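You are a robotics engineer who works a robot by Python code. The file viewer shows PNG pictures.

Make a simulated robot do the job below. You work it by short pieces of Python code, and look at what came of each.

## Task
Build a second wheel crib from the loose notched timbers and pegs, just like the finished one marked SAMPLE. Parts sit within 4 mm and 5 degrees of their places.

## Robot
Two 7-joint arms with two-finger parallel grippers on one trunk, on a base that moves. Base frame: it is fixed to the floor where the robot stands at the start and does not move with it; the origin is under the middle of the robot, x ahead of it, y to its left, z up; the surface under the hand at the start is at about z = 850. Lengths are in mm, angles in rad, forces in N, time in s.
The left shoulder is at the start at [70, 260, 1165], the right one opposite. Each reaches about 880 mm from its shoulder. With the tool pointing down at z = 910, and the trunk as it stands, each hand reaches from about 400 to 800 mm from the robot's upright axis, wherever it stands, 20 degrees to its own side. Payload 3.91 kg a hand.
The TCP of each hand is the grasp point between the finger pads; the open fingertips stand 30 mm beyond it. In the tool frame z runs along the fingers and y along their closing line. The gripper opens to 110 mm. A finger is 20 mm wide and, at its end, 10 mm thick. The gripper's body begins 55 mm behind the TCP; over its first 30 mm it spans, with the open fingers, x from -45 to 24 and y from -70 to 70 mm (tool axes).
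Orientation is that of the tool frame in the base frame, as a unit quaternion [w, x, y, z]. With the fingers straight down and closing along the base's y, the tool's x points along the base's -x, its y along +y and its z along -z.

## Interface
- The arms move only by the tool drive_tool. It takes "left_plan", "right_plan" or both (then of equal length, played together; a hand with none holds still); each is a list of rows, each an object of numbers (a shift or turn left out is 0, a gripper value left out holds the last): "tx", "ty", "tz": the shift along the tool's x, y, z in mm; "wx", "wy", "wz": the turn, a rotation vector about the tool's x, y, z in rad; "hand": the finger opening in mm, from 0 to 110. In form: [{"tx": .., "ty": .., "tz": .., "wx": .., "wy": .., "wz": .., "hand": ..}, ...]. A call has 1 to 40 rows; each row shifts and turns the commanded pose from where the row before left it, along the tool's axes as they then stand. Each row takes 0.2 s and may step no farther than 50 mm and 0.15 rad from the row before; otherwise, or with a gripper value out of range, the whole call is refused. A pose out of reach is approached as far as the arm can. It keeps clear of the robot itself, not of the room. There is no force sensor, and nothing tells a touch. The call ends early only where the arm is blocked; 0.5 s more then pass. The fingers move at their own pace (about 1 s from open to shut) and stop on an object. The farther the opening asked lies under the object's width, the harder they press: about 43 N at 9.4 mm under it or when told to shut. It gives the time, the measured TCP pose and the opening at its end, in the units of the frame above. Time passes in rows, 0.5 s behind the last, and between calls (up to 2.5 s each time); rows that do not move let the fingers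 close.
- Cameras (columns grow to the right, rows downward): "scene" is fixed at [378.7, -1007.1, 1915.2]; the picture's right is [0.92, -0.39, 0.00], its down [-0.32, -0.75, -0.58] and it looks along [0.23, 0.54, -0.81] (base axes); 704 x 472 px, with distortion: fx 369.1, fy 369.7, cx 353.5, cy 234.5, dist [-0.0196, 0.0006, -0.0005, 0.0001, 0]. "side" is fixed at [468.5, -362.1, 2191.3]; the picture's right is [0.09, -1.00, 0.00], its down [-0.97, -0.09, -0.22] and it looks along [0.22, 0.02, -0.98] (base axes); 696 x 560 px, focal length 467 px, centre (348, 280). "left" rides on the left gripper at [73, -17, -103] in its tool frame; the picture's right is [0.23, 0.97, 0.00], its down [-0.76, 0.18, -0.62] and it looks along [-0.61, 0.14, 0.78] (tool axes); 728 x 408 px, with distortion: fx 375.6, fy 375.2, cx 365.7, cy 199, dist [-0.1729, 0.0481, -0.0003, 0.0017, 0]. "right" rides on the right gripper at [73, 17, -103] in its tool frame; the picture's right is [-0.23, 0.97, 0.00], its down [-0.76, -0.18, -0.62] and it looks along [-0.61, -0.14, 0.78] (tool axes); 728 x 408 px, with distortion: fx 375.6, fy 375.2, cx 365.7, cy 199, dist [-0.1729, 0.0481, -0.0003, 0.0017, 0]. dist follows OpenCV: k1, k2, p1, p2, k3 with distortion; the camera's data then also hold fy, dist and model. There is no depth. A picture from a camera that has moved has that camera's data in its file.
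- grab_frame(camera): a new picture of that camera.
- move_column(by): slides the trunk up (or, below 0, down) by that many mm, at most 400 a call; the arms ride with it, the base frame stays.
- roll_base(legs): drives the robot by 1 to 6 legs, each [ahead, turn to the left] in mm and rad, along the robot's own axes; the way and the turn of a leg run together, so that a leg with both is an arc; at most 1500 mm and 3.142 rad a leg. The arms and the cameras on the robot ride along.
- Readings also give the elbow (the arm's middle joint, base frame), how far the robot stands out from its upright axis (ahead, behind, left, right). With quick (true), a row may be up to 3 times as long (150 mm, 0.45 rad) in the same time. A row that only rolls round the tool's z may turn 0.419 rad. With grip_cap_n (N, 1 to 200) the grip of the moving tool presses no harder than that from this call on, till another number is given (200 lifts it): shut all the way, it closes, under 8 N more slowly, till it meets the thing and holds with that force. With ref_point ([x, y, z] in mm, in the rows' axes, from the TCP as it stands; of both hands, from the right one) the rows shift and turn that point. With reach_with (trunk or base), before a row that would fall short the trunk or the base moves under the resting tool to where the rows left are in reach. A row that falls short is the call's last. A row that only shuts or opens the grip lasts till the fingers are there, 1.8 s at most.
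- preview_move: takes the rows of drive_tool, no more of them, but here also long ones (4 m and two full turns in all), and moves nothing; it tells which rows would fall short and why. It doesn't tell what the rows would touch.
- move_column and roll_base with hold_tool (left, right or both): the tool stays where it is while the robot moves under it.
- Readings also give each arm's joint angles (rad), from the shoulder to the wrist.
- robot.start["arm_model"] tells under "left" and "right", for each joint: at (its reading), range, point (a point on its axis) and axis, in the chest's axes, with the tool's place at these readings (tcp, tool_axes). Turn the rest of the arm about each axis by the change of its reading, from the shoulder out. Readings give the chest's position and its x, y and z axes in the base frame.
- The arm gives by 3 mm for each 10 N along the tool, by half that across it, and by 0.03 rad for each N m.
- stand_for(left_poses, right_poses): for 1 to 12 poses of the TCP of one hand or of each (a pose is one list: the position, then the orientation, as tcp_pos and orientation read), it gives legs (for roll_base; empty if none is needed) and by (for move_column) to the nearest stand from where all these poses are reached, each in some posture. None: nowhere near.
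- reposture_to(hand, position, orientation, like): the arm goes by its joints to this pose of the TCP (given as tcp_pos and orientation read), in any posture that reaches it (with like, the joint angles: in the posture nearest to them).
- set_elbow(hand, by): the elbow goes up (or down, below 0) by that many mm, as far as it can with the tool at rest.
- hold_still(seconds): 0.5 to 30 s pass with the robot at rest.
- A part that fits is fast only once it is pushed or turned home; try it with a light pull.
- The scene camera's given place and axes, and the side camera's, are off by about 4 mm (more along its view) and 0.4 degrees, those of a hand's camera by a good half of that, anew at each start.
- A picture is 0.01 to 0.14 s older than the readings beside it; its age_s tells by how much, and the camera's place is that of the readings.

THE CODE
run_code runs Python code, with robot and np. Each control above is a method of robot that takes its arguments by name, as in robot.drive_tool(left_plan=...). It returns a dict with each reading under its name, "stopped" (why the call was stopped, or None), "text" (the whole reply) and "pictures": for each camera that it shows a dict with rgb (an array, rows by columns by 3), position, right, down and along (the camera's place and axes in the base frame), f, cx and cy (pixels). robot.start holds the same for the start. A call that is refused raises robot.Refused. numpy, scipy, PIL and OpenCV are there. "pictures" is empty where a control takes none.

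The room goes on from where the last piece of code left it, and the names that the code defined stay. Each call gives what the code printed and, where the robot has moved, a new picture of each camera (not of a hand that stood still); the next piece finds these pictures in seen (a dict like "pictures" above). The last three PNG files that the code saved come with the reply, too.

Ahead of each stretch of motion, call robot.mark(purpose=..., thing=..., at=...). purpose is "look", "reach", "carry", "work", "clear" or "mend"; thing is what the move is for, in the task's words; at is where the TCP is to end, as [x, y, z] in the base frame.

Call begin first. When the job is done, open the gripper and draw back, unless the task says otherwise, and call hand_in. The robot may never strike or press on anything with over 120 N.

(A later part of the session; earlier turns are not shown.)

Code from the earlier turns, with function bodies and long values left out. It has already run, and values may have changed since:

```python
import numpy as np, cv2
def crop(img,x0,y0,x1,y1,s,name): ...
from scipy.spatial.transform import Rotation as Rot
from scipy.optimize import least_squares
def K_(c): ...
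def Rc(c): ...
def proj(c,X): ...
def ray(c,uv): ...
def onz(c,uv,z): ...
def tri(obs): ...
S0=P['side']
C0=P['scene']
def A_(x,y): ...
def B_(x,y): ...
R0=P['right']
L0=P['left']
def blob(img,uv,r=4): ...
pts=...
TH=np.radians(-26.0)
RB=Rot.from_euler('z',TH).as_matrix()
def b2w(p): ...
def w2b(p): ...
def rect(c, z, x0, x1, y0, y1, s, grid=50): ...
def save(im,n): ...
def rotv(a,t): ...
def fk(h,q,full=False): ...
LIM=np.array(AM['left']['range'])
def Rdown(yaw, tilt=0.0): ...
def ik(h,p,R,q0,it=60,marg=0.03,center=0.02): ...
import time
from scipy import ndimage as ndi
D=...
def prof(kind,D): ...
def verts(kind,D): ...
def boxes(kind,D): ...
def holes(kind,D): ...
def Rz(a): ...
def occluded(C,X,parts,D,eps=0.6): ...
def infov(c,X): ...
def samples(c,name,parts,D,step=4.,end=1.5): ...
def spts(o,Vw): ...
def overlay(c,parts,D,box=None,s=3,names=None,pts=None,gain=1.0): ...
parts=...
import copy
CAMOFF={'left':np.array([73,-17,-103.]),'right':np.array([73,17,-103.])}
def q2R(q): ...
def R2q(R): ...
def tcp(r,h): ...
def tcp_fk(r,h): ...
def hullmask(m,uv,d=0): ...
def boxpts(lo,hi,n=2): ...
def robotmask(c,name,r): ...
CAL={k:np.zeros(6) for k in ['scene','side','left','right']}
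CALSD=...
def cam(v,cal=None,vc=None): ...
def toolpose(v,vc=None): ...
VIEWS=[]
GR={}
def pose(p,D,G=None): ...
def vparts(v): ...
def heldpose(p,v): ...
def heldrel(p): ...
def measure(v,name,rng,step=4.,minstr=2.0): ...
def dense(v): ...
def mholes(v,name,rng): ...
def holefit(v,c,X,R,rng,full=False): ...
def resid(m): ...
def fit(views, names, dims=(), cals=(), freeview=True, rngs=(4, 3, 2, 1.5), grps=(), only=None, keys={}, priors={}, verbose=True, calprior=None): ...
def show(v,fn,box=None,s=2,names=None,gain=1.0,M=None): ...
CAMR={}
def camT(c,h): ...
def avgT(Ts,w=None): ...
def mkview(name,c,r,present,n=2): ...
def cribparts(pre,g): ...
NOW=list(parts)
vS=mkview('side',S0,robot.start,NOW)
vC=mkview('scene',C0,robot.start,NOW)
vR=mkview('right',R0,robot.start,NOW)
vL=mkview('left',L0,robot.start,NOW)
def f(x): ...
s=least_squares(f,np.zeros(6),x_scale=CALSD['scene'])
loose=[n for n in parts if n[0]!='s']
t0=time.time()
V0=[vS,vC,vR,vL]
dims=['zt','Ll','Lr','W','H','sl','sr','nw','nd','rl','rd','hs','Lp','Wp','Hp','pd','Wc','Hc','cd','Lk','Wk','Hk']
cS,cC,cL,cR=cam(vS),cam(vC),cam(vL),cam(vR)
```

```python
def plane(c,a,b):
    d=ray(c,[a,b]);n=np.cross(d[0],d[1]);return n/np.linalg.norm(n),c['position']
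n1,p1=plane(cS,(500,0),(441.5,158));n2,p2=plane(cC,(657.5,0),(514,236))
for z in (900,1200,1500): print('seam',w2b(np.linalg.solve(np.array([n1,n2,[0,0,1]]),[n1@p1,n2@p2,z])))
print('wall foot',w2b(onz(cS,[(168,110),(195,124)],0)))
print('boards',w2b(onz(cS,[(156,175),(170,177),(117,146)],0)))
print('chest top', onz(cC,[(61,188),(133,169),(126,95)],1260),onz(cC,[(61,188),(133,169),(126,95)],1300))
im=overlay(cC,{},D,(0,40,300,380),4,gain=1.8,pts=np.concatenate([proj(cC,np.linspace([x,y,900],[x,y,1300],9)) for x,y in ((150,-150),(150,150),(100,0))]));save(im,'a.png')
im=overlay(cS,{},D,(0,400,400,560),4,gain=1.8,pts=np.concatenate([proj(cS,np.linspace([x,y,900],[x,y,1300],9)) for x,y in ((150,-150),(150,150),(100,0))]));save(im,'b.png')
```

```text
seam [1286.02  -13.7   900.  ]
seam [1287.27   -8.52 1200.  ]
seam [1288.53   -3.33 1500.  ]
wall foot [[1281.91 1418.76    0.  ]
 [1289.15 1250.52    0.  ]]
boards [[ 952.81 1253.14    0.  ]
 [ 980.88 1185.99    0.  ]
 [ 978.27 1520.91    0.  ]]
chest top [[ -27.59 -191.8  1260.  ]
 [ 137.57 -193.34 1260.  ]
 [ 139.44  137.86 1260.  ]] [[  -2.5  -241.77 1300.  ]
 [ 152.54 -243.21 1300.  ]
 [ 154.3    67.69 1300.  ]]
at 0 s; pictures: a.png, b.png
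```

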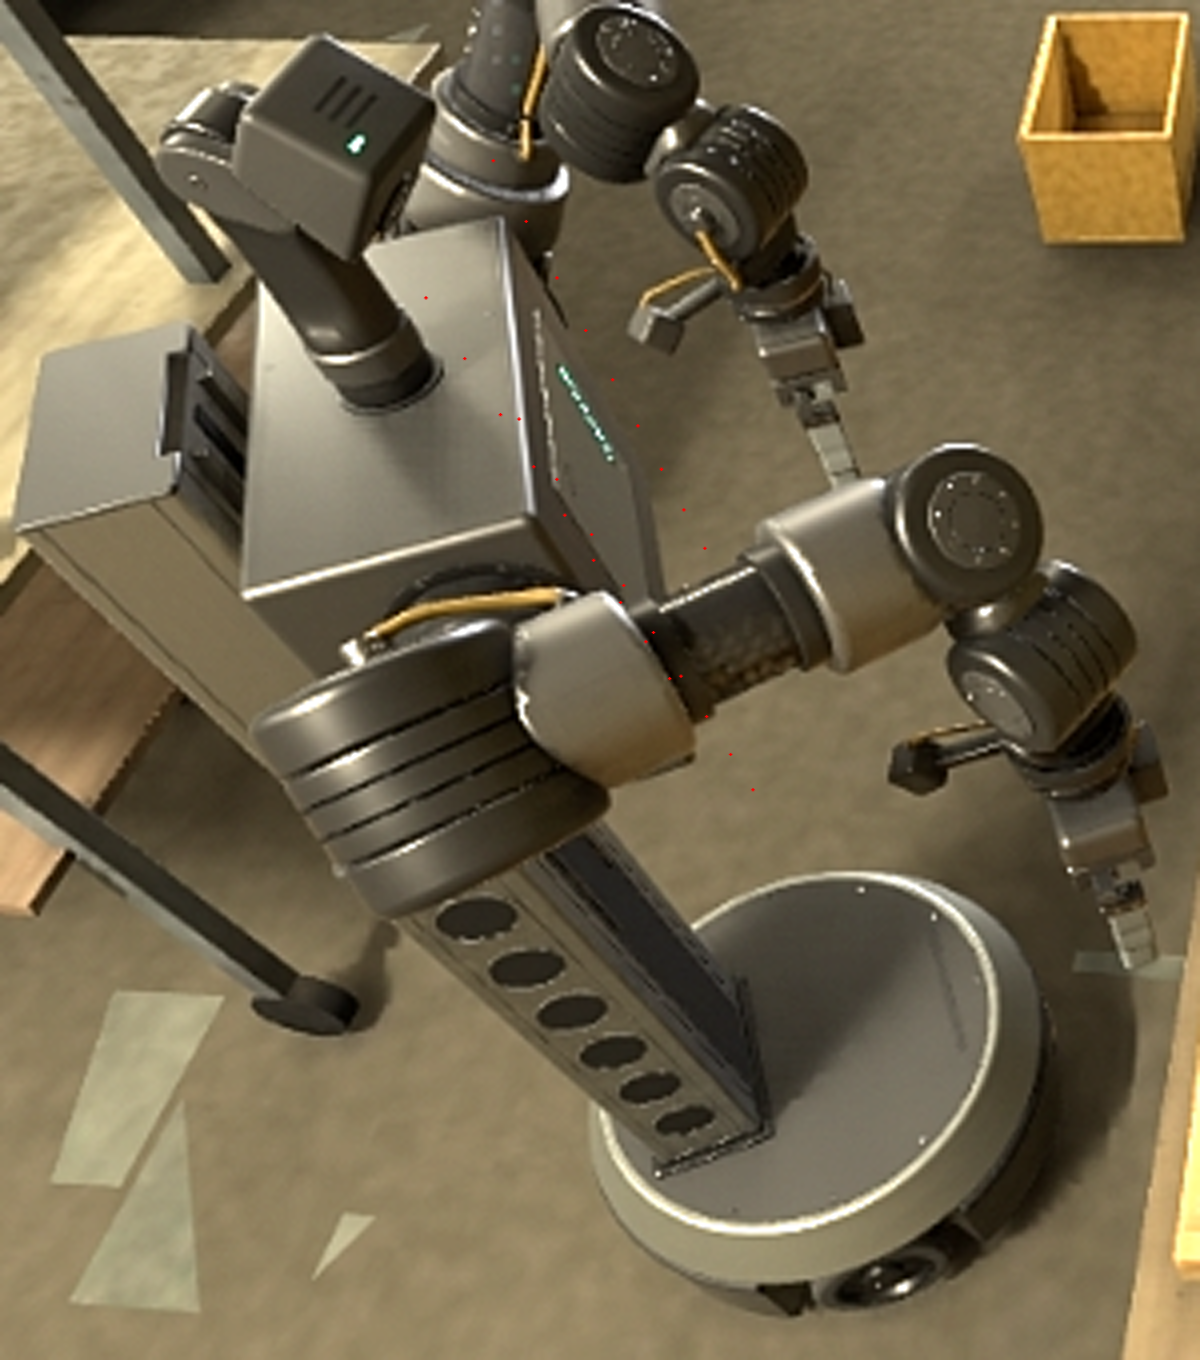

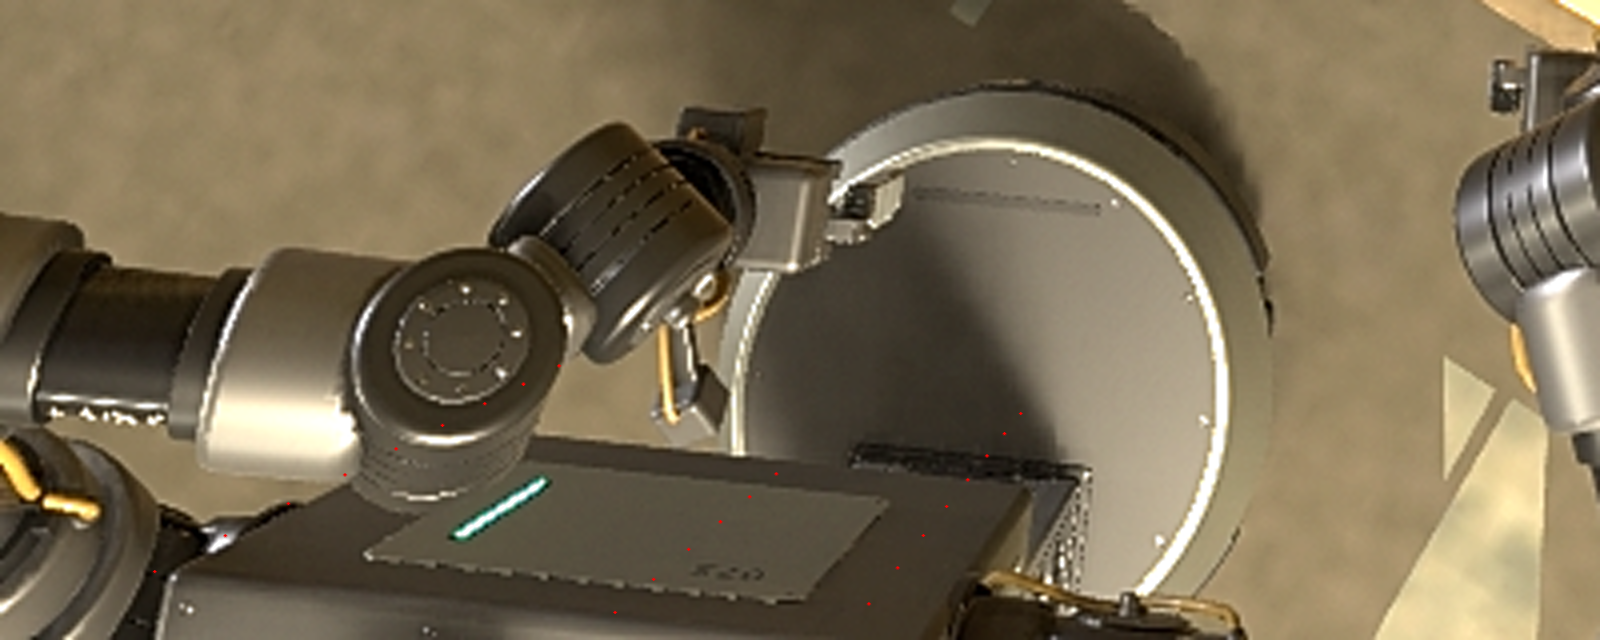

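```python
rng_=np.random.default_rng(0)
GS=20.
TAB=np.full((60,100,50),-1.,np.float32);PHI=np.zeros_like(TAB)
def gidx(p): return np.round((p-np.array([-200,-700,-700.]))/GS).astype(int)
for rep in range(8):
    N=1000000
    ph=rng_.uniform(-np.pi,np.pi,N);j4=rng_.uniform(*LIM[3],N);j5=rng_.uniform(*LIM[4],N);j6=rng_.uniform(*LIM[5],N)
    def RX(a): c,s=np.cos(a),np.sin(a);o=np.ones_like(a);z=0*a;return np.stack([o,z,z,z,c,-s,z,s,c],1).reshape(-1,3,3)
    def RY(a): c,s=np.cos(a),np.sin(a);o=np.ones_like(a);z=0*a;return np.stack([c,z,s,z,o,z,-s,z,c],1).reshape(-1,3,3)
    def RZ(a): c,s=np.cos(a),np.sin(a);o=np.ones_like(a);z=0*a;return np.stack([c,-s,z,s,c,z,z,z,o],1).reshape(-1,3,3)
    R5=RZ(ph)@RY(j6);R4=R5@RX(-j5);R3=R4@RY(j4)
    p=np.array([70,260,-190.])+R3@[31,0,-378.4]+R4@[-31,0,-232.1]+R5@[0,0,-77.5]
    # R3=Ry(-j1)Rx(j2)Rz(j3)
    j2=np.arcsin(-R3[:,1,2]);j1=-np.arctan2(R3[:,0,2],R3[:,2,2]);j3=np.arctan2(R3[:,1,0],R3[:,1,1])
    Q=np.c_[j1,j2,j3,j4,j5,j6];mg=np.minimum(Q-LIM[:6,0],LIM[:6,1]-Q).min(1)
    mg=np.minimum(mg,j4-0.35)
    ok=(mg>0)&(j3<0.3);i=gidx(p);ok&=((i>=0)&(i<TAB.shape)).all(1);i=i[ok];mg=mg[ok];ph=ph[ok];o=np.argsort(mg);i=i[o];mg=mg[o];ph=ph[o]
    b=mg>TAB[tuple(i.T)];TAB[tuple(i[b].T)]=mg[b];PHI[tuple(i[b].T)]=ph[b]
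for dz in (-140,-260,-380):
    print('dz',dz)
    for x in range(720,160,-40): print(x,''.join('%3d'%(TAB[tuple(gidx(np.array([x,y,dz])))]*20) if TAB[tuple(gidx(np.array([x,y,dz])))]>0 else '  .' for y in range(880,-400,-40)))
    print('   ',''.join('%3d'%(y//40) for y in range(880,-400,-40)))
```

```text
dz -140
720   .  .  .  .  .  .  .  .  .  .  2  1  1  0  .  .  .  0  0  1  2  1  .  .  .  .  .  .  .  .  .  .
680   .  .  .  .  .  .  .  .  2  1  .  .  1  2  2  1  3  4  3  1  2  .  0  .  .  .  .  .  .  .  .  .
640   .  .  .  .  .  .  1  1  .  .  2  2  3  1  3  2  4  4  5  4  5  4  1  .  .  .  .  .  .  .  .  .
600   .  .  .  .  .  1  .  .  0  2  2  3  3  3  4  4  4  5  6  5  5  6  4  1  .  .  .  .  .  .  .  .
560   .  .  .  .  2  .  .  1  1  2  2  .  3  4  5  4  6  4  6  6  3  6  5  4  1  .  .  .  .  .  .  .
520   .  .  .  1  .  .  .  0  1  .  2  3  3  4  5  4  0  7  7  6  6  8  6  4  2  0  .  .  .  .  .  .
480   .  .  1  .  .  .  .  .  .  1  .  2  3  4  5  5  6  8  8  8  7  9  6  5  3  0  .  .  .  .  .  .
440   .  1  0  .  .  .  .  .  .  .  .  2  2  1  2  6  7  7  7  9  8  9  7  5  3  2  .  .  .  .  .  .
400   .  1  .  .  .  .  .  .  .  .  0  1  1  4  4  4  3  4  5  6  6  8  7  6  4  2  0  .  .  .  .  .
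360   1  .  .  .  .  .  .  .  .  .  .  .  2  2  1  1  1  1  2  3  4  6  7  6  3  2  0  .  .  .  .  .
320   0  .  .  .  .  .  .  .  .  .  .  .  0  .  .  .  .  .  0  1  2  4  5  5  3  1  0  .  .  .  .  .
280   0  .  .  .  .  .  .  .  .  .  .  .  .  .  .  .  .  .  .  .  0  2  4  4  3  1  .  .  .  .  .  .
240   .  .  .  .  .  .  .  .  .  .  .  .  .  .  .  .  .  .  .  .  .  0  3  3  2  0  .  .  .  .  .  .
200   .  .  .  .  .  .  .  .  .  .  .  .  .  .  .  .  .  .  .  .  .  .  1  3  1  .  .  .  .  .  .  .
     22 21 20 19 18 17 16 15 14 13 12 11 10  9  8  7  6  5  4  3  2  1  0 -1 -2 -3 -4 -5 -6 -7 -8 -9
dz -260
720   .  .  .  .  .  .  .  .  .  .  2  4  4  3  3  3  3  3  3  4  3  1  .  .  .  .  .  .  .  .  .  .
680   .  .  .  .  .  .  .  .  4  3  2  4  3  5  5  6  5  5  5  4  4  2  1  0  .  .  .  .  .  .  .  .
640   .  .  .  .  .  .  3  4  2  4  4  4  5  5  6  2  6  6  7  4  6  4  2  0  .  .  .  .  .  .  .  .
600   .  .  .  .  .  4  3  3  3  4  5  5  5  2  6  6  6  6  4  6  5  6  4  2  0  .  .  .  .  .  .  .
560   .  .  .  .  4  3  2  4  4  4  5  5  5  4  6  4  7  6  6  8  7  8  5  4  1  .  .  .  .  .  .  .
520   .  .  .  3  2  2  3  2  1  4  2  0  6  4  5  5  6  7  7  8  7  8  6  5  3  0  .  .  .  .  .  .
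480   .  .  3  3  3  3  4  3  4  3  5  0  6  6  5  6  7  7  6  7  8  8  7  5  3  1  .  .  .  .  .  .
440   .  .  2  2  3  2  3  1  3  3  3  0  5  4  6  6  7  7  7  8  7  7  4  5  3  1  .  .  .  .  .  .
400   .  2  2  2  1  1  1  0  2  2  2  3  5  5  5  4  3  4  4  6  7  8  7  4  3  1  .  .  .  .  .  .
360   .  2  2  0  0  0  .  .  0  0  1  1  3  2  1  1  1  1  2  3  5  6  6  5  3  1  .  .  .  .  .  .
320   .  1  0  .  .  .  .  .  .  .  .  2  1  .  .  .  .  .  0  1  2  4  5  4  1  0  .  .  .  .  .  .
280   .  0  .  .  .  .  .  .  .  .  .  .  .  .  .  .  .  .  .  .  1  2  4  2  1  .  .  .  .  .  .  .
240   .  .  .  .  .  .  .  .  .  .  .  .  .  .  .  .  .  .  .  .  .  0  2  1  .  .  .  .  .  .  .  .
200   .  .  .  .  .  .  .  .  .  .  .  .  .  .  .  .  .  .  .  .  .  .  0  .  .  .  .  .  .  .  .  .
     22 21 20 19 18 17 16 15 14 13 12 11 10  9  8  7  6  5  4  3  2  1  0 -1 -2 -3 -4 -5 -6 -7 -8 -9
dz -380
720   .  .  .  .  .  .  .  .  .  .  .  .  0  3  5  6  4  6  3  1  .  .  .  .  .  .  .  .  .  .  .  .
680   .  .  .  .  .  .  .  .  .  3  6  6  6  6  6  6  6  6  6  5  4  3  1  .  .  .  .  .  .  .  .  .
640   .  .  .  .  .  .  .  0  5  5  7  7  7  5  7  5  7  7  5  6  6  4  2  1  .  .  .  .  .  .  .  .
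600   .  .  .  .  .  .  4  6  6  7  7  7  7  7  7  7  8  8  7  8  8  6  4  1  0  .  .  .  .  .  .  .
560   .  .  .  .  .  0  6  5  7  5  7  5  7  7  5  7  6  6  8  5  5  6  5  3  1  .  .  .  .  .  .  .
520   .  .  .  .  0  5  7  7  7  3  7  8  7  6  3  7  7  2  7  8  8  7  5  4  1  .  .  .  .  .  .  .
480   .  .  .  .  5  6  5  7  8  8  7  5  8  8  8  6  8  6  8  8  8  8  6  4  3  1  .  .  .  .  .  .
440   .  .  .  5  6  7  5  7  8  8  5  8  7  7  6  5  5  8  7  6  8  8  6  4  3  1  .  .  .  .  .  .
400   .  .  1  7  6  6  8  6  4  7  5  5  7  6  7  6  7  7  7  7  8  7  6  4  3  1  .  .  .  .  .  .
360   .  .  5  7  4  6  5  7  2  6  7  6  7  6  4  5  4  5  6  7  7  7  5  4  2  0  .  .  .  .  .  .
320   .  3  6  7  4  3  6  4  4  7  5  6  4  3  3  2  2  3  3  4  6  5  4  3  2  0  .  .  .  .  .  .
280   0  4  7  5  4  .  .  .  3  3  5  4  2  1  0  0  0  0  1  2  4  5  3  2  0  .  .  .  .  .  .  .
240   0  5  3  .  .  .  .  .  .  .  1  1  0  .  .  .  .  .  .  0  2  3  2  1  0  .  .  .  .  .  .  .
200   3  6  .  .  .  .  .  .  .  .  .  0  .  .  .  .  .  .  .  .  0  1  0  .  .  .  .  .  .  .  .  .
     22 21 20 19 18 17 16 15 14 13 12 11 10  9  8  7  6  5  4  3  2  1  0 -1 -2 -3 -4 -5 -6 -7 -8 -9
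at 0 s; pictures: none, as the robot has not moved
```

```python
F=ndi.binary_closing(TAB>0.08,np.ones((3,3,3)))
SDF=(ndi.distance_transform_edt(F)-ndi.distance_transform_edt(~F))*GS; SDF-=np.sign(SDF)*GS/2
def marg(h,stand,pt):
    X,Y,hd,cz=stand;a=np.radians(hd);d0=pt[0]-X;d1=pt[1]-Y
    x=d0*np.cos(a)+d1*np.sin(a);y=-d0*np.sin(a)+d1*np.cos(a)
    if h=='right': y=-y
    z=pt[2]-cz+0*x
    return ndi.map_coordinates(SDF,[(x+200)/GS,(y+700)/GS,(z+700)/GS],order=1,mode='nearest')
G=np.meshgrid(np.arange(200,461,20),np.arange(-200,661,20),np.arange(-45,46,5),np.arange(1200,1381,30),indexing='ij');G=[g.ravel().astype(float) for g in G]
okb=(np.hypot(G[0]-620,np.maximum(np.abs(G[1]-625)-27,0))>310)&(G[0]+130*np.cos(np.radians(G[2]))+165*np.abs(np.sin(np.radians(G[2])))<600)
G=[g[okb] for g in G]
cx,cy=719,310
OP=dict(SB=(834,-542,895),B1=(622,-264,890),B2=(985,-474,890),P1=(737,-365,885),P2=(857,-282,885),Y1=(724,-50,895),G1=(965,-262,920),G4=(965,-420,920),
 R1=(972,445,895),R2=(1135,433,895),L=(1036,636,895),Y2=(1208,428,895),
 s2=(cx+90,cy,895),rr=(cx,cy-110,930),rl=(cx,cy+110,930),ln=(cx-90,cy,940),lf=(cx+90,cy,940),bn=(cx-90,cy,980),bf=(cx+90,cy,980),pl=(cx,cy+80,1000),pr=(cx,cy-120,1000),cr=(cx,cy-128,1020),cl=(cx,cy+128,1020),
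 gnr=(cx-90,cy-128,1050),gfr=(cx+90,cy-128,1050),gnl=(cx-90,cy+128,1050),gfl=(cx+90,cy+128,1050))
def mg2(h,k,G=G): 
    p=OP[k];return np.minimum(marg(h,G,p),marg(h,G,(p[0],p[1],p[2]+100)))
MG={(h,k):mg2(h,k) for h in ('left','right') for k in OP}
def best(items,n=4):
    m=np.min([MG[i] for i in items],0)
    for j in np.argsort(-m)[:n]: print('  ',[int(g[j]) for g in G],round(m[j]),{k:int(MG[h,k][j]) for h,k in items})
r_=lambda s:[('right',k) for k in s.split()];l_=lambda s:[('left',k) for k in s.split()]
for t,it in [('right all',r_('SB B1 B2 P1 P2 Y1 G1 G4 s2 bn bf pl pr cr gnr gfr gnl gfl')),('right no pegs',r_('B1 B2 P1 P2 Y1 bn bf pl pr cr')),('right no B2/pegs',r_('B1 P1 P2 Y1 bn bf pl pr cr')),('pegs',r_('G1 G4 gnr gfr gnl gfl')),('SB',r_('SB s2')),
 ('left all',l_('R1 R2 L Y2 rr rl ln lf cl')),('left no Y2',l_('R1 R2 L rr rl ln lf')),('left no R2',l_('R1 L rr rl ln lf')),('Y2',l_('Y2 cl')),('Y2 right',r_('Y2 cl')),('R2',l_('R2 rr rl')),('left by right',r_('R1 R2 rr rl'))]:
    print(t);best(it,3)
```

```text
right all
   [300, 140, 20, 1380] -40 {'SB': 24, 'B1': -26, 'B2': -39, 'P1': -32, 'P2': 84, 'Y1': 32, 'G1': 65, 'G4': 1, 's2': 75, 'bn': 58, 'bf': 76, 'pl': 18, 'pr': 90, 'cr': 79, 'gnr': 16, 'gfr': 141, 'gnl': -39, 'gfl': -26}
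   [260, 100, 25, 1380] -42 {'SB': 27, 'B1': -18, 'B2': -39, 'P1': -33, 'P2': 85, 'Y1': 49, 'G1': 56, 'G4': 1, 's2': 50, 'bn': 75, 'bf': 78, 'pl': 15, 'pr': 120, 'cr': 109, 'gnr': 52, 'gfr': 169, 'gnl': -34, 'gfl': -41}
   [280, 100, 25, 1380] -43 {'SB': 13, 'B1': -25, 'B2': -26, 'P1': -42, 'P2': 71, 'Y1': 36, 'G1': 73, 'G4': 17, 's2': 62, 'bn': 67, 'bf': 79, 'pl': 12, 'pr': 108, 'cr': 96, 'gnr': 41, 'gfr': 155, 'gnl': -33, 'gfl': -37}
right no pegs
   [300, 100, 20, 1380] -22 {'B1': -14, 'B2': -22, 'P1': -16, 'P2': 94, 'Y1': 42, 'bn': 25, 'bf': 37, 'pl': -19, 'pr': 117, 'cr': 107}
   [240, 20, 30, 1380] -22 {'B1': -9, 'B2': -14, 'P1': -22, 'P2': 87, 'Y1': 68, 'bn': 47, 'bf': 39, 'pl': -18, 'pr': 163, 'cr': 158}
   [200, -20, 35, 1380] -23 {'B1': 4, 'B2': -21, 'P1': -22, 'P2': 88, 'Y1': 93, 'bn': 42, 'bf': 14, 'pl': -17, 'pr': 156, 'cr': 168}
right no B2/pegs
   [320, 360, -10, 1260] 21 {'B1': 21, 'P1': 36, 'P2': 27, 'Y1': 103, 'bn': 58, 'bf': 61, 'pl': 21, 'pr': 82, 'cr': 83}
   [280, 320, -5, 1290] 21 {'B1': 29, 'P1': 41, 'P2': 25, 'Y1': 118, 'bn': 67, 'bf': 50, 'pl': 21, 'pr': 109, 'cr': 106}
   [360, 340, -5, 1380] 20 {'B1': 26, 'P1': 44, 'P2': 20, 'Y1': 86, 'bn': 34, 'bf': 98, 'pl': 25, 'pr': 45, 'cr': 40}
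pegs
   [240, 60, 40, 1380] 25 {'G1': 39, 'G4': 24, 'gnr': 27, 'gfr': 144, 'gnl': 37, 'gfl': 33}
   [220, 40, 45, 1380] 19 {'G1': 19, 'G4': 18, 'gnr': 30, 'gfr': 146, 'gnl': 59, 'gfl': 32}
   [240, 40, 40, 1380] 18 {'G1': 47, 'G4': 24, 'gnr': 43, 'gfr': 157, 'gnl': 20, 'gfl': 18}
SB
   [340, 140, 15, 1380] 39 {'SB': 38, 's2': 45}
   [380, 160, 10, 1350] 39 {'SB': 39, 's2': 38}
   [400, 180, 10, 1380] 38 {'SB': 38, 's2': 52}
left all
   [320, 500, -40, 1200] -20 {'R1': 123, 'R2': 44, 'L': -4, 'Y2': -17, 'rr': 117, 'rl': -6, 'ln': 55, 'lf': 130, 'cl': -19}
   [320, 500, -40, 1230] -22 {'R1': 140, 'R2': 41, 'L': 25, 'Y2': -22, 'rr': 118, 'rl': -6, 'ln': 55, 'lf': 130, 'cl': -13}
   [300, 520, -45, 1200] -23 {'R1': 90, 'R2': 33, 'L': -5, 'Y2': -22, 'rr': 134, 'rl': -3, 'ln': 59, 'lf': 138, 'cl': -15}
left no Y2
   [320, 500, -35, 1200] 21 {'R1': 134, 'R2': 23, 'L': 40, 'rr': 75, 'rl': 21, 'ln': 75, 'lf': 155}
   [320, 500, -35, 1230] 21 {'R1': 155, 'R2': 22, 'L': 60, 'rr': 75, 'rl': 21, 'ln': 75, 'lf': 157}
   [300, 520, -40, 1200] 18 {'R1': 118, 'R2': 20, 'L': 20, 'rr': 101, 'rl': 17, 'ln': 82, 'lf': 153}
left no R2
   [280, 580, -45, 1350] 76 {'R1': 89, 'L': 78, 'rr': 79, 'rl': 76, 'ln': 137, 'lf': 136}
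   [300, 580, -45, 1380] 74 {'R1': 94, 'L': 80, 'rr': 73, 'rl': 77, 'ln': 137, 'lf': 135}
   [260, 580, -45, 1290] 71 {'R1': 101, 'L': 77, 'rr': 77, 'rl': 71, 'ln': 130, 'lf': 147}
Y2
   [320, 500, -40, 1200] -20 {'Y2': -17, 'cl': -19}
   [320, 500, -40, 1230] -22 {'Y2': -22, 'cl': -13}
   [300, 520, -45, 1200] -23 {'Y2': -22, 'cl': -15}
Y2 right
   [380, 280, 45, 1260] 16 {'Y2': 16, 'cl': 16}
   [380, 260, 45, 1200] 14 {'Y2': 13, 'cl': 27}
   [380, 280, 45, 1230] 13 {'Y2': 19, 'cl': 13}
R2
   [300, 560, -45, 1200] 23 {'R2': 22, 'rr': 96, 'rl': 26}
   [320, 500, -35, 1200] 21 {'R2': 23, 'rr': 75, 'rl': 21}
   [320, 500, -35, 1230] 21 {'R2': 22, 'rr': 75, 'rl': 21}
left by right
   [320, 500, 25, 1380] -22 {'R1': 106, 'R2': -21, 'rr': -14, 'rl': 5}
   [320, 500, 25, 1350] -22 {'R1': 119, 'R2': -12, 'rr': -22, 'rl': -2}
   [300, 540, 25, 1350] -23 {'R1': 112, 'R2': -22, 'rr': -23, 'rl': 0}
at 0 s; pictures: none, as the robot has not moved
```

```python
print('pile corner',w2b(tri([(cS,(524.5,500)),(cC,(260,454))])[0]))
for it in [r_('SB s2 B2')]: best(it,8)
# single arcs from the start
res=[]
for L in np.arange(300,480,10):
    for dh in np.arange(-40,20,2):
        for cz in (1260,1290,1320,1350):
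            a=np.radians(26+dh/2);st=[np.array([L*np.cos(a)]),np.array([L*np.sin(a)]),np.array([26.+dh]),np.array([float(cz)])]
            m={k:int(mg2('right',k,st)[0]) for k in ('SB','s2','B2')}
            res.append((min(m.values()),L,dh,[int(s[0]) for s in st],m))
res.sort(key=lambda x:-x[0])
for x in res[:12]:print(x)
```

```text
pile corner [ 561.41 -672.38  863.71]
   [400, 140, 10, 1350] 18 {'SB': 18, 's2': 18, 'B2': 19}
   [420, 180, 5, 1290] 14 {'SB': 16, 's2': 14, 'B2': 15}
   [420, 160, 10, 1380] 14 {'SB': 17, 's2': 29, 'B2': 14}
   [420, 160, 10, 1350] 14 {'SB': 13, 's2': 29, 'B2': 21}
   [440, 180, 10, 1380] 13 {'SB': 12, 's2': 46, 'B2': 14}
   [440, 180, 5, 1320] 13 {'SB': 17, 's2': 12, 'B2': 20}
   [440, 180, 5, 1350] 13 {'SB': 35, 's2': 12, 'B2': 16}
   [360, 120, 15, 1350] 13 {'SB': 13, 's2': 27, 'B2': 12}
(16, np.int64(400), np.int64(-14), [378, 130, 12, 1350], {'SB': 19, 's2': 24, 'B2': 16})
(13, np.int64(410), np.int64(-14), [387, 133, 12, 1350], {'SB': 13, 's2': 28, 'B2': 19})
(12, np.int64(390), np.int64(-14), [368, 126, 12, 1350], {'SB': 25, 's2': 19, 'B2': 12})
(12, np.int64(410), np.int64(-16), [389, 126, 10, 1350], {'SB': 22, 's2': 12, 'B2': 19})
(12, np.int64(420), np.int64(-16), [399, 129, 10, 1350], {'SB': 16, 's2': 12, 'B2': 22})
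(11, np.int64(390), np.int64(-14), [368, 126, 12, 1320], {'SB': 11, 's2': 20, 'B2': 13})
(10, np.int64(390), np.int64(-12), [366, 133, 14, 1350], {'SB': 18, 's2': 35, 'B2': 10})
(9, np.int64(380), np.int64(-14), [359, 123, 12, 1320], {'SB': 15, 's2': 17, 'B2': 9})
(9, np.int64(400), np.int64(-12), [375, 136, 14, 1350], {'SB': 13, 's2': 42, 'B2': 9})
(8, np.int64(420), np.int64(-14), [397, 136, 12, 1350], {'SB': 8, 's2': 31, 'B2': 22})
(7, np.int64(360), np.int64(-14), [340, 117, 12, 1290], {'SB': 12, 's2': 14, 'B2': 7})
(7, np.int64(380), np.int64(-12), [357, 129, 14, 1320], {'SB': 12, 's2': 33, 'B2': 7})
at 0 s; pictures: none, as the robot has not moved
```

```python
src=r'''
ST={'r':robot.start};CMD={h:tcp(robot.start,h) for h in('left','right')};LOG=[]
def TB(x,y,z,yaw,tilt=0.):
    return b2w([x,y,z]),Rdown(TH+np.radians(yaw),np.radians(tilt))
def desc(T):
    p,R=T;y=w2b(R[:,1]);yaw=np.degrees(np.arctan2(-y[0],y[1]));e=Rot.from_matrix(Rdown(TH+np.radians(yaw)).T@R).as_rotvec()
    return np.r_[w2b(p),yaw,np.degrees(e[1]),np.degrees(e[0])]
def TD(d):
    p,R=TB(*d[:5])
    return p,(R if len(d)<6 else Rdown(TH+np.radians(d[3]))@Rot.from_rotvec(np.radians([d[5],d[4],0])).as_matrix())
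def unwrap(a,ref): return a+360*np.round((ref-a)/360)
def curve(W,blend):
    # W: waypoints (x,y,z,yaw,tilt,roll); corners are rounded
    W=[np.array(w,float) for w in W];sc=np.array([1,1,1,5.5,5.5,5.5]);P=[W[0]]
    ln=lambda a,b:max(np.linalg.norm((a-b)[:3]),np.linalg.norm(((a-b)*sc)[3:]))
    for i in range(1,len(W)-1):
        a,b,c=W[i-1],W[i],W[i+1];bl=blend[i-1] if np.ndim(blend) else blend
        bi,bo=(bl if np.ndim(bl) else (bl,bl))
        s=b+(a-b)*min(bi/max(ln(a,b),1e-6),.5 if i>1 else 1.);e=b+(c-b)*min(bo/max(ln(c,b),1e-6),.5 if i<len(W)-2 else 1.)
        for t in np.linspace(0,1,16): P.append((1-t)**2*s+2*t*(1-t)*b+t*t*e)
    P.append(W[-1]);P=np.array(P);s=np.r_[0,np.cumsum([ln(P[i],P[i+1])+1e-9 for i in range(len(P)-1)])]
    return P,s
def timing(L,vmax,v0,v1,acc):
    s=np.linspace(0,L,400);v=np.minimum(vmax,np.minimum(np.sqrt(v0**2+2*acc*s),np.sqrt(v1**2+2*acc*(L-s))))
    t=np.r_[0,np.cumsum(np.diff(s)/(.5*(v[1:]+v[:-1])))];n=max(1,int(np.ceil(t[-1])))
    return np.interp(np.linspace(0,t[-1],n+1),t,s)
def path(h,W,blend=60,vmax=44,v0=6,v1=4,acc=12,start=None):
    d0=desc(start or CMD[h]);W=[list(w)+[0]*(6-len(w)) for w in W]
    P,s=curve([d0]+[np.r_[w[:3],w[3],w[4:]] for w in W],blend)
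    ss=timing(s[-1],vmax,v0,v1,acc)
    return [TD([np.interp(x,s,P[:,k]) for k in range(6)]) for x in ss[1:]]
def yaw0(h): return desc(CMD[h])[3]
def rows(T0,Ts,hand=None):
    out=[];p,R=T0
    for i,(p1,R1) in enumerate(Ts):
        t=R.T@(p1-p);w=Rot.from_matrix(R.T@R1).as_rotvec()
        r=dict(tx=float(t[0]),ty=float(t[1]),tz=float(t[2]),wx=float(w[0]),wy=float(w[1]),wz=float(w[2]))
        if hand and i in hand: r['hand']=float(hand[i])
        out.append(r);p,R=p1,R1
    return out
def est(r,h):
    Ts=[tcp(r,h)]
    if h in r.get('pictures',{}): Ts.append(camT(r['pictures'][h],h))
    return avgT(Ts)
def report(r,hs=('left','right')):
    ST['r']=r;LOG.append(({k:v for k,v in r.items() if k!='pictures'},copy.deepcopy(CMD)))
    print('t',r['t'],'stopped',r['stopped'],'base',np.round(w2b(r['robot x, y, heading'][:2]+[0])[:2],1),round(np.degrees(r['robot x, y, heading'][2]-TH),2),'chest z',r['chest position'][2])
    for h in hs:
        c=desc(CMD[h]);f=lambda T:(lambda e:np.r_[e[:3],(e[3]+180)%360-180,e[4:]])(desc(T)-c)
        print(h,'cmd',c,'gap',r[h+'_finger_gap'],'q',np.array(r[h+'_joint angles']))
        print('   read',f(tcp(r,h)),'fk',f(tcp_fk(r,h)),*(['cam',f(camT(r['pictures'][h],h))] if h in r.get('pictures',{}) else []))
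def mark(purpose,thing,T): robot.mark(purpose=purpose,thing=thing,at=[float(round(x,1)) for x in T[0]])
def plans(Ts,hand):
    n=max(len(t) for t in Ts.values());kw={}
    for h,t in Ts.items():
        t=list(t)+[t[-1]]*(n-len(t));kw[h+'_plan']=rows(CMD[h],t,(hand or {}).get(h))
    return kw
def preview(Ts):
    r=robot.preview_move(**plans(Ts,None));print(r['text']);return r
def drive(Ts,hand=None,check=True,quiet=False,**k):
    kw=plans(Ts,hand)
    if check:
        pr=robot.preview_move(**kw)
        if 'short' in pr['text'].replace('no row would fall short','').replace('none would fall short',''): raise RuntimeError(pr['text'])
    r=robot.drive_tool(**kw,**k)
    for h,t in Ts.items(): CMD[h]=t[-1] if not r['stopped'] else est(r,h)
    if quiet: ST['r']=r
    else: report(r,list(Ts))
    if r['stopped']: print(r['text'])
    return r
def simpath(h,Ts,stand=None,q=None,every=3):
    r=ST['r'];q=np.array(r[h+'_joint angles']) if q is None else q
    if stand is None: C=np.array(r['chest axes']).T;cp=np.array(r['chest position'])
    else: C=Rz(TH+np.radians(stand[2]));cp=b2w([stand[0],stand[1],stand[3]])
    for i,(p,R) in enumerate(Ts):
        q,e=ik(h,C.T@(p-cp),C.T@R,q,it=25)
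        if i%every==0 or e>1 or i==len(Ts)-1: print(i,q,round(e,1),desc((p,R))[:4])
    return q
def ikat(h,T,stand,q0,**k):
    C=Rz(TH+np.radians(stand[2]));cp=b2w([stand[0],stand[1],stand[3]])
    return ik(h,C.T@(T[0]-cp),C.T@T[1],q0,**k)
def snap(r=None,which=('side','scene','left','right')):
    r=r or ST['r'];out={}
    for n in which:
        c=r.get('pictures',{}).get(n) or robot.grab_frame(camera=n)['pictures'][n]
        out[n]=mkview(n,c,r,NOW)
    return out
'''
open('lib3.py','w').write(src);exec(src)
A=(378,130,12,1350)
qA,e=ikat('right',TB(834,-542,1030,0),A,[1.7,1.0,-1.5,1.0,-1.0,0.4,2.0],it=150);print(qA,e)
q0=np.array(robot.start['right_joint angles'])
C=Rz(TH+np.radians(A[2]));cp=b2w([A[0],A[1],A[3]])
for t in np.linspace(0,1,9):
    p,R=fk('right',q0+(qA-q0)*t);print(desc((C@p+cp,C@R)))
for T in [TB(834,-542,895,0),TB(985,-474,890,-2),TB(985,-474,1020,-2),TB(809,312,895,91.7),TB(809,312,1000,91.7)]:
    print(ikat('right',T,A,qA,it=150))
for T in [TB(700,600,1150,270,-15),TB(700,600,1150,270,15),TB(720,640,1120,270,0)]:
    print(T[1][:,2]@RB,ikat('left',T,A,[2,.5,-1.4,1.5,-1,.5,0],it=150))
print(robot.preview_move(right_plan=[{'tz':5}]))
```

```text
[ 1.76  1.55 -1.99  1.21 -1.36  0.08  1.44] 0.007508825439042487
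[ 868.85 -264.05 1330.77   12.06   -0.11    0.02]
[ 857.29 -356.82 1332.06    2.19   -6.69   -1.45]
[ 833.47 -435.34 1305.69   -5.65  -10.38   -4.36]
[ 809.29 -491.32 1255.38  -11.01  -11.27   -7.48]
[ 793.53 -522.52 1191.6   -13.64  -10.07   -9.79]
[ 789.87 -533.22 1127.32  -13.45   -7.76  -10.61]
[ 797.54 -532.68 1074.    -10.64   -5.14   -9.44]
[ 813.52 -532.25 1039.78   -5.82   -2.6    -5.97]
[ 834. -542. 1030.   -0.   -0.    0.]
(array([ 1.21,  1.38, -2.01,  1.07, -0.82,  0.29,  1.6 ]), np.float64(0.062228028573098074))
(array([ 1.21,  0.85, -2.21,  0.38, -0.86,  0.69,  1.69]), np.float64(0.03049568668485524))
(array([ 1.58,  1.06, -2.03,  0.7 , -1.27,  0.34,  1.51]), np.float64(0.012871787523189127))
(array([ 1.35, -0.31, -2.02,  1.11, -1.14, -0.02,  1.65]), np.float64(0.09594586332202207))
(array([ 1.6 , -0.27, -1.95,  1.36, -1.19,  0.11,  1.82]), np.float64(0.009429838324547952))
[-0.   -0.26 -0.97] (array([ 1.95,  1.18, -1.85,  2.07, -1.4 ,  0.36,  0.7 ]), np.float64(0.02170776372012617))
[ 0.    0.26 -0.97] (array([ 2.18,  0.83, -2.23,  2.3 , -1.41,  0.07,  1.13]), np.float64(0.03268634800175263))
[ 0.  0. -1.] (array([ 2.  ,  1.07, -2.05,  2.02, -1.4 ,  0.14,  0.7 ]), np.float64(0.012395822076095905))
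{'stopped': None, 'text': 'every row is in reach', 'every row is in reach': '', 'pictures': {}}
at 0 s; pictures: scene, side
```

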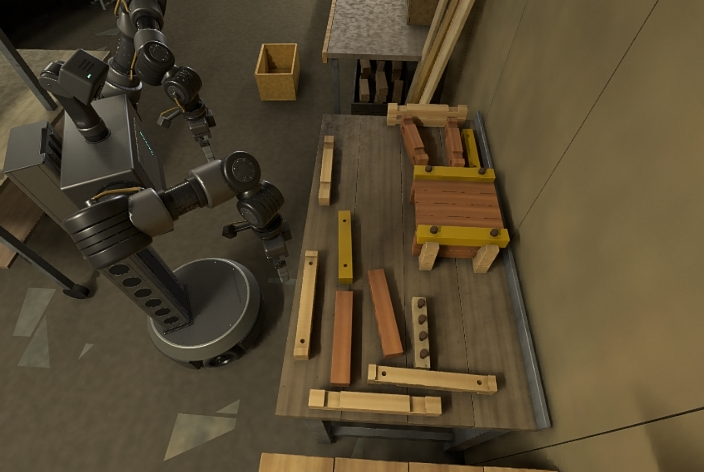

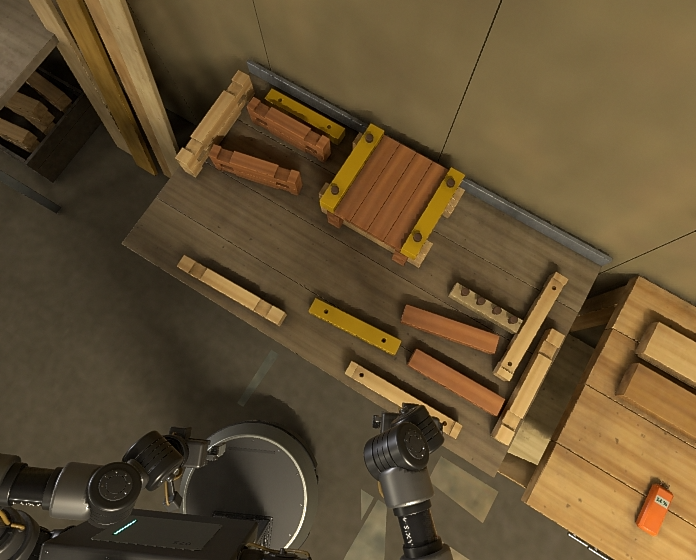

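```python
def basepose(r):
    x,y,h=r['robot x, y, heading'];C=np.array(r['chest axes']);cp=np.array(r['chest position'])
    return np.array([(x+cp[0])/2,(y+cp[1])/2]),(h+np.arctan2(C[0,1],C[0,0]))/2
def resync(r,hs=('left','right')):
    for h in hs:
        d=desc(avgT([est(r,h),tcp_fk(r,h)],[2,1]));o=desc(CMD[h]);d[4:]=o[4:];CMD[h]=TD(d)
mark('reach','second sill timber',TB(869,-264,1144,0))
r=robot.roll_base(legs=[[400,float(np.radians(-14))]]);resync(r);report(r)
print(r['stands out'],list(r['pictures']))
s1=snap(r)
```

```text
t 3.2 stopped None base [374.3 130.3] 12.48 chest z 1164.1
left cmd [ 691.7   151.78 1168.82   12.21    0.11   -0.  ] gap 110.0 q [ 2.54 -0.04 -1.67  1.93 -0.98  0.84 -2.52]
   read [ 0.06  0.04  0.08  0.01 -0.11  0.  ] fk [-0.12 -0.07 -0.16 -0.02 -0.03  0.01]
right cmd [ 867.98 -263.49 1145.32   12.11    0.      0.11] gap 109.9 q [-0.19  2.33  0.29  1.91 -1.29  0.7   2.2 ]
   read [-0.34 -0.03  0.38 -0.01  0.11 -0.1 ] fk [ 0.69  0.07 -0.75  0.02 -0.09 -0.13]
[451.0, 284.0, 323.0, 610.0] []
at 3 s; pictures: scene, right, left, side
```

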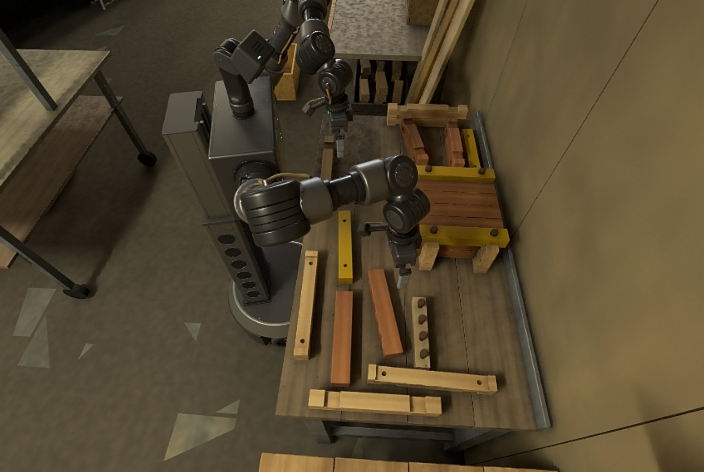

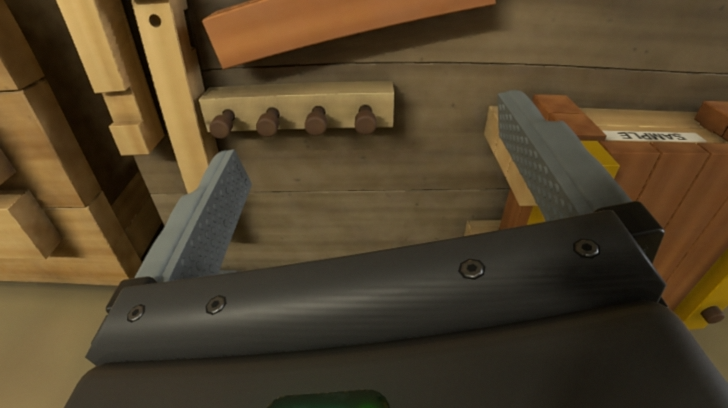

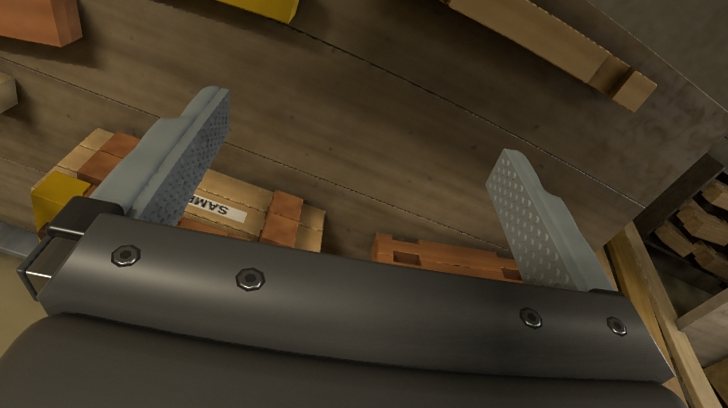

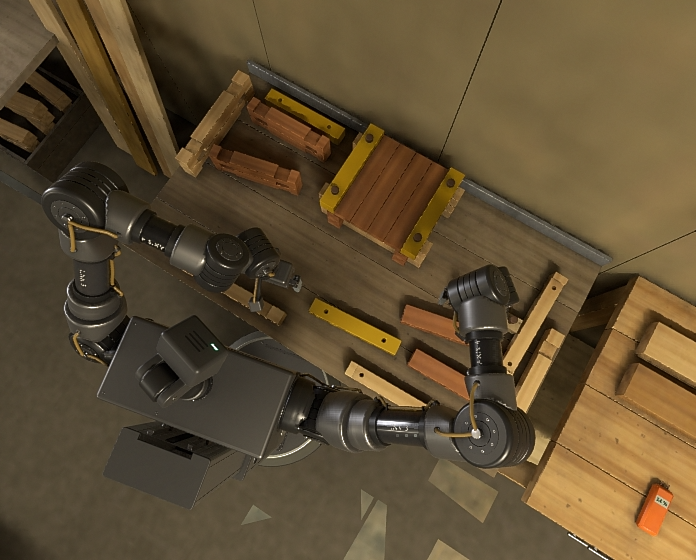

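```python
mark('reach','second sill timber',TB(868,-264,1330,0))
r=robot.move_column(by=185);resync(r);report(r)
s2=snap(r,('left','right'))
VV=V0+[s1['left'],s1['right'],s2['left'],s2['right']]
M=fit(VV,[],rngs=(4,),verbose=False)
M=fit(VV,loose,dims=dims+['pp'],grps=['S'],cals=['scene','side','left','right'],rngs=(3,2,1.5),priors={'zt':(850,4)})
show(s1['right'],'a.png',(0,0,728,340));show(s1['left'],'b.png',(0,0,728,340));show(s2['left'],'c.png',(0,0,728,340))
```

```text
t 6.1 stopped None base [374.3 130.3] 12.48 chest z 1349.5
left cmd [ 692.74  152.41 1354.29   12.21    0.11   -0.  ] gap 110.0 q [ 2.54 -0.04 -1.67  1.93 -0.98  0.84 -2.52]
   read [ 0.27 -0.2   0.21  0.01 -0.    0.01] fk [-0.55  0.41 -0.43 -0.02  0.   -0.  ]
right cmd [ 869.04 -262.27 1329.08   12.12    0.      0.11] gap 109.9 q [-0.19  2.33  0.29  1.91 -1.29  0.7   2.2 ]
   read [-0.14  0.03 -0.28 -0.01  0.11 -0.1 ] fk [ 0.29 -0.06  0.56  0.02 -0.06 -0.13]
p SA: x=629.98(1.67) y=307.33(1.67) yaw=91.86(0.12)
p SB: x=833.66(1.43) y=-541.08(1.42) yaw=-0.43(0.11)
p B1: x=622.49(1.29) y=-263.17(1.25) yaw=91.38(0.11)
p B2: x=984.81(1.51) y=-473.91(1.45) yaw=-2.39(0.11)
p P1b: x=739.04(1.33) y=-364.40(1.32) yaw=91.37(0.14)
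p P1t: x=737.23(1.32) y=-364.75(1.29) yaw=91.43(0.14)
p P2b: x=858.23(1.40) y=-281.12(1.31) yaw=102.34(0.18)
p P2t: x=856.22(1.37) y=-281.55(1.30) yaw=102.10(0.12)
p Y1: x=724.72(1.37) y=-49.49(1.31) yaw=94.74(0.13)
p Y2: x=1209.96(2.19) y=428.24(2.11) yaw=90.15(0.23)
p R1b: x=973.09(1.97) y=445.47(1.95) yaw=102.05(0.14)
p R1t: x=972.50(1.96) y=445.01(1.95) yaw=102.07(0.14)
p R2b: x=1136.25(2.11) y=432.83(2.05) yaw=90.05(0.17)
p R2t: x=1135.35(2.10) y=432.83(2.05) yaw=89.92(0.17)
p Lb: x=1036.52(2.40) y=636.14(2.31) yaw=1.08(0.21)
p Lt: x=1037.08(2.28) y=635.76(2.30) yaw=0.99(0.16)
p K: x=964.47(1.46) y=-340.57(1.38) yaw=89.89(0.14)
g S: x=1085.89(1.68) y=50.01(1.56) yaw=-0.15(0.11)
d zt: zt=847.94(1.75) Ll=340.23(0.68) Lr=270.41(0.57) W=39.31(0.10) H=44.44(0.14) sl=110.17(0.23) sr=90.36(0.20) nw=41.27(0.17) nd=10.64(0.07) rl=300.25(0.63) rd=7.73(0.16) hs=127.82(0.27) Lp=270.45(0.56) Wp=52.48(0.18) Hp=19.83(0.12) pd=5.62(0.22) Wc=43.69(0.19) Hc=39.17(0.20) cd=5.51(0.25) Lk=211.11(0.51) Wk=40.50(0.23) Hk=33.59(0.42) pp=52.98(0.15)
c scene: 2.69(1.85) 0.44(1.47) 2.54(2.09) -8.52(0.66) 6.28(1.38) -0.34(1.57)
c side: 1.94(1.71) 0.70(1.89) 1.08(2.21) 0.01(1.15) -2.99(1.06) 1.86(1.75)
c left: -0.74(1.44) -0.15(1.38) 2.12(1.59) -2.71(1.11) 1.46(1.45) -3.01(1.59)
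c right: 1.00(1.27) -0.11(1.29) -4.40(1.51) -2.59(0.99) -1.32(1.41) 1.12(1.58)
v 2: -0.35(0.72) -0.02(0.70) 0.22(0.60) 1.16(0.93) 1.23(1.00) -0.47(0.89)
v 3: 0.01(0.77) 0.20(0.76) 0.52(0.74) -0.49(1.12) 0.09(1.18) 0.11(1.01)
v 6: 0.31(0.64) 0.22(0.65) -0.64(0.63) -0.87(1.00) -0.46(1.06) -0.37(0.93)
v 7: 0.61(0.63) -0.42(0.63) -0.01(0.59) -0.12(0.98) 0.68(1.00) 0.34(0.89)
v 8: -0.18(0.66) -0.60(0.67) -0.17(0.66) 1.26(1.02) -0.14(1.06) 0.75(0.92)
v 9: -0.56(0.64) 0.79(0.64) 0.32(0.63) -1.57(0.97) -1.89(1.02) -0.16(0.89)
resid [(0, 'side', 913, 0.19), (1, 'scene', 687, 0.19), (2, 'right', 872, 0.18), (3, 'left', 161, 0.26), (6, 'left', 287, 0.17), (7, 'right', 643, 0.15), (8, 'left', 472, 0.19), (9, 'right', 698, 0.24)]
at 6 s; pictures: scene, right, left, side, a.png, b.png, c.png
```

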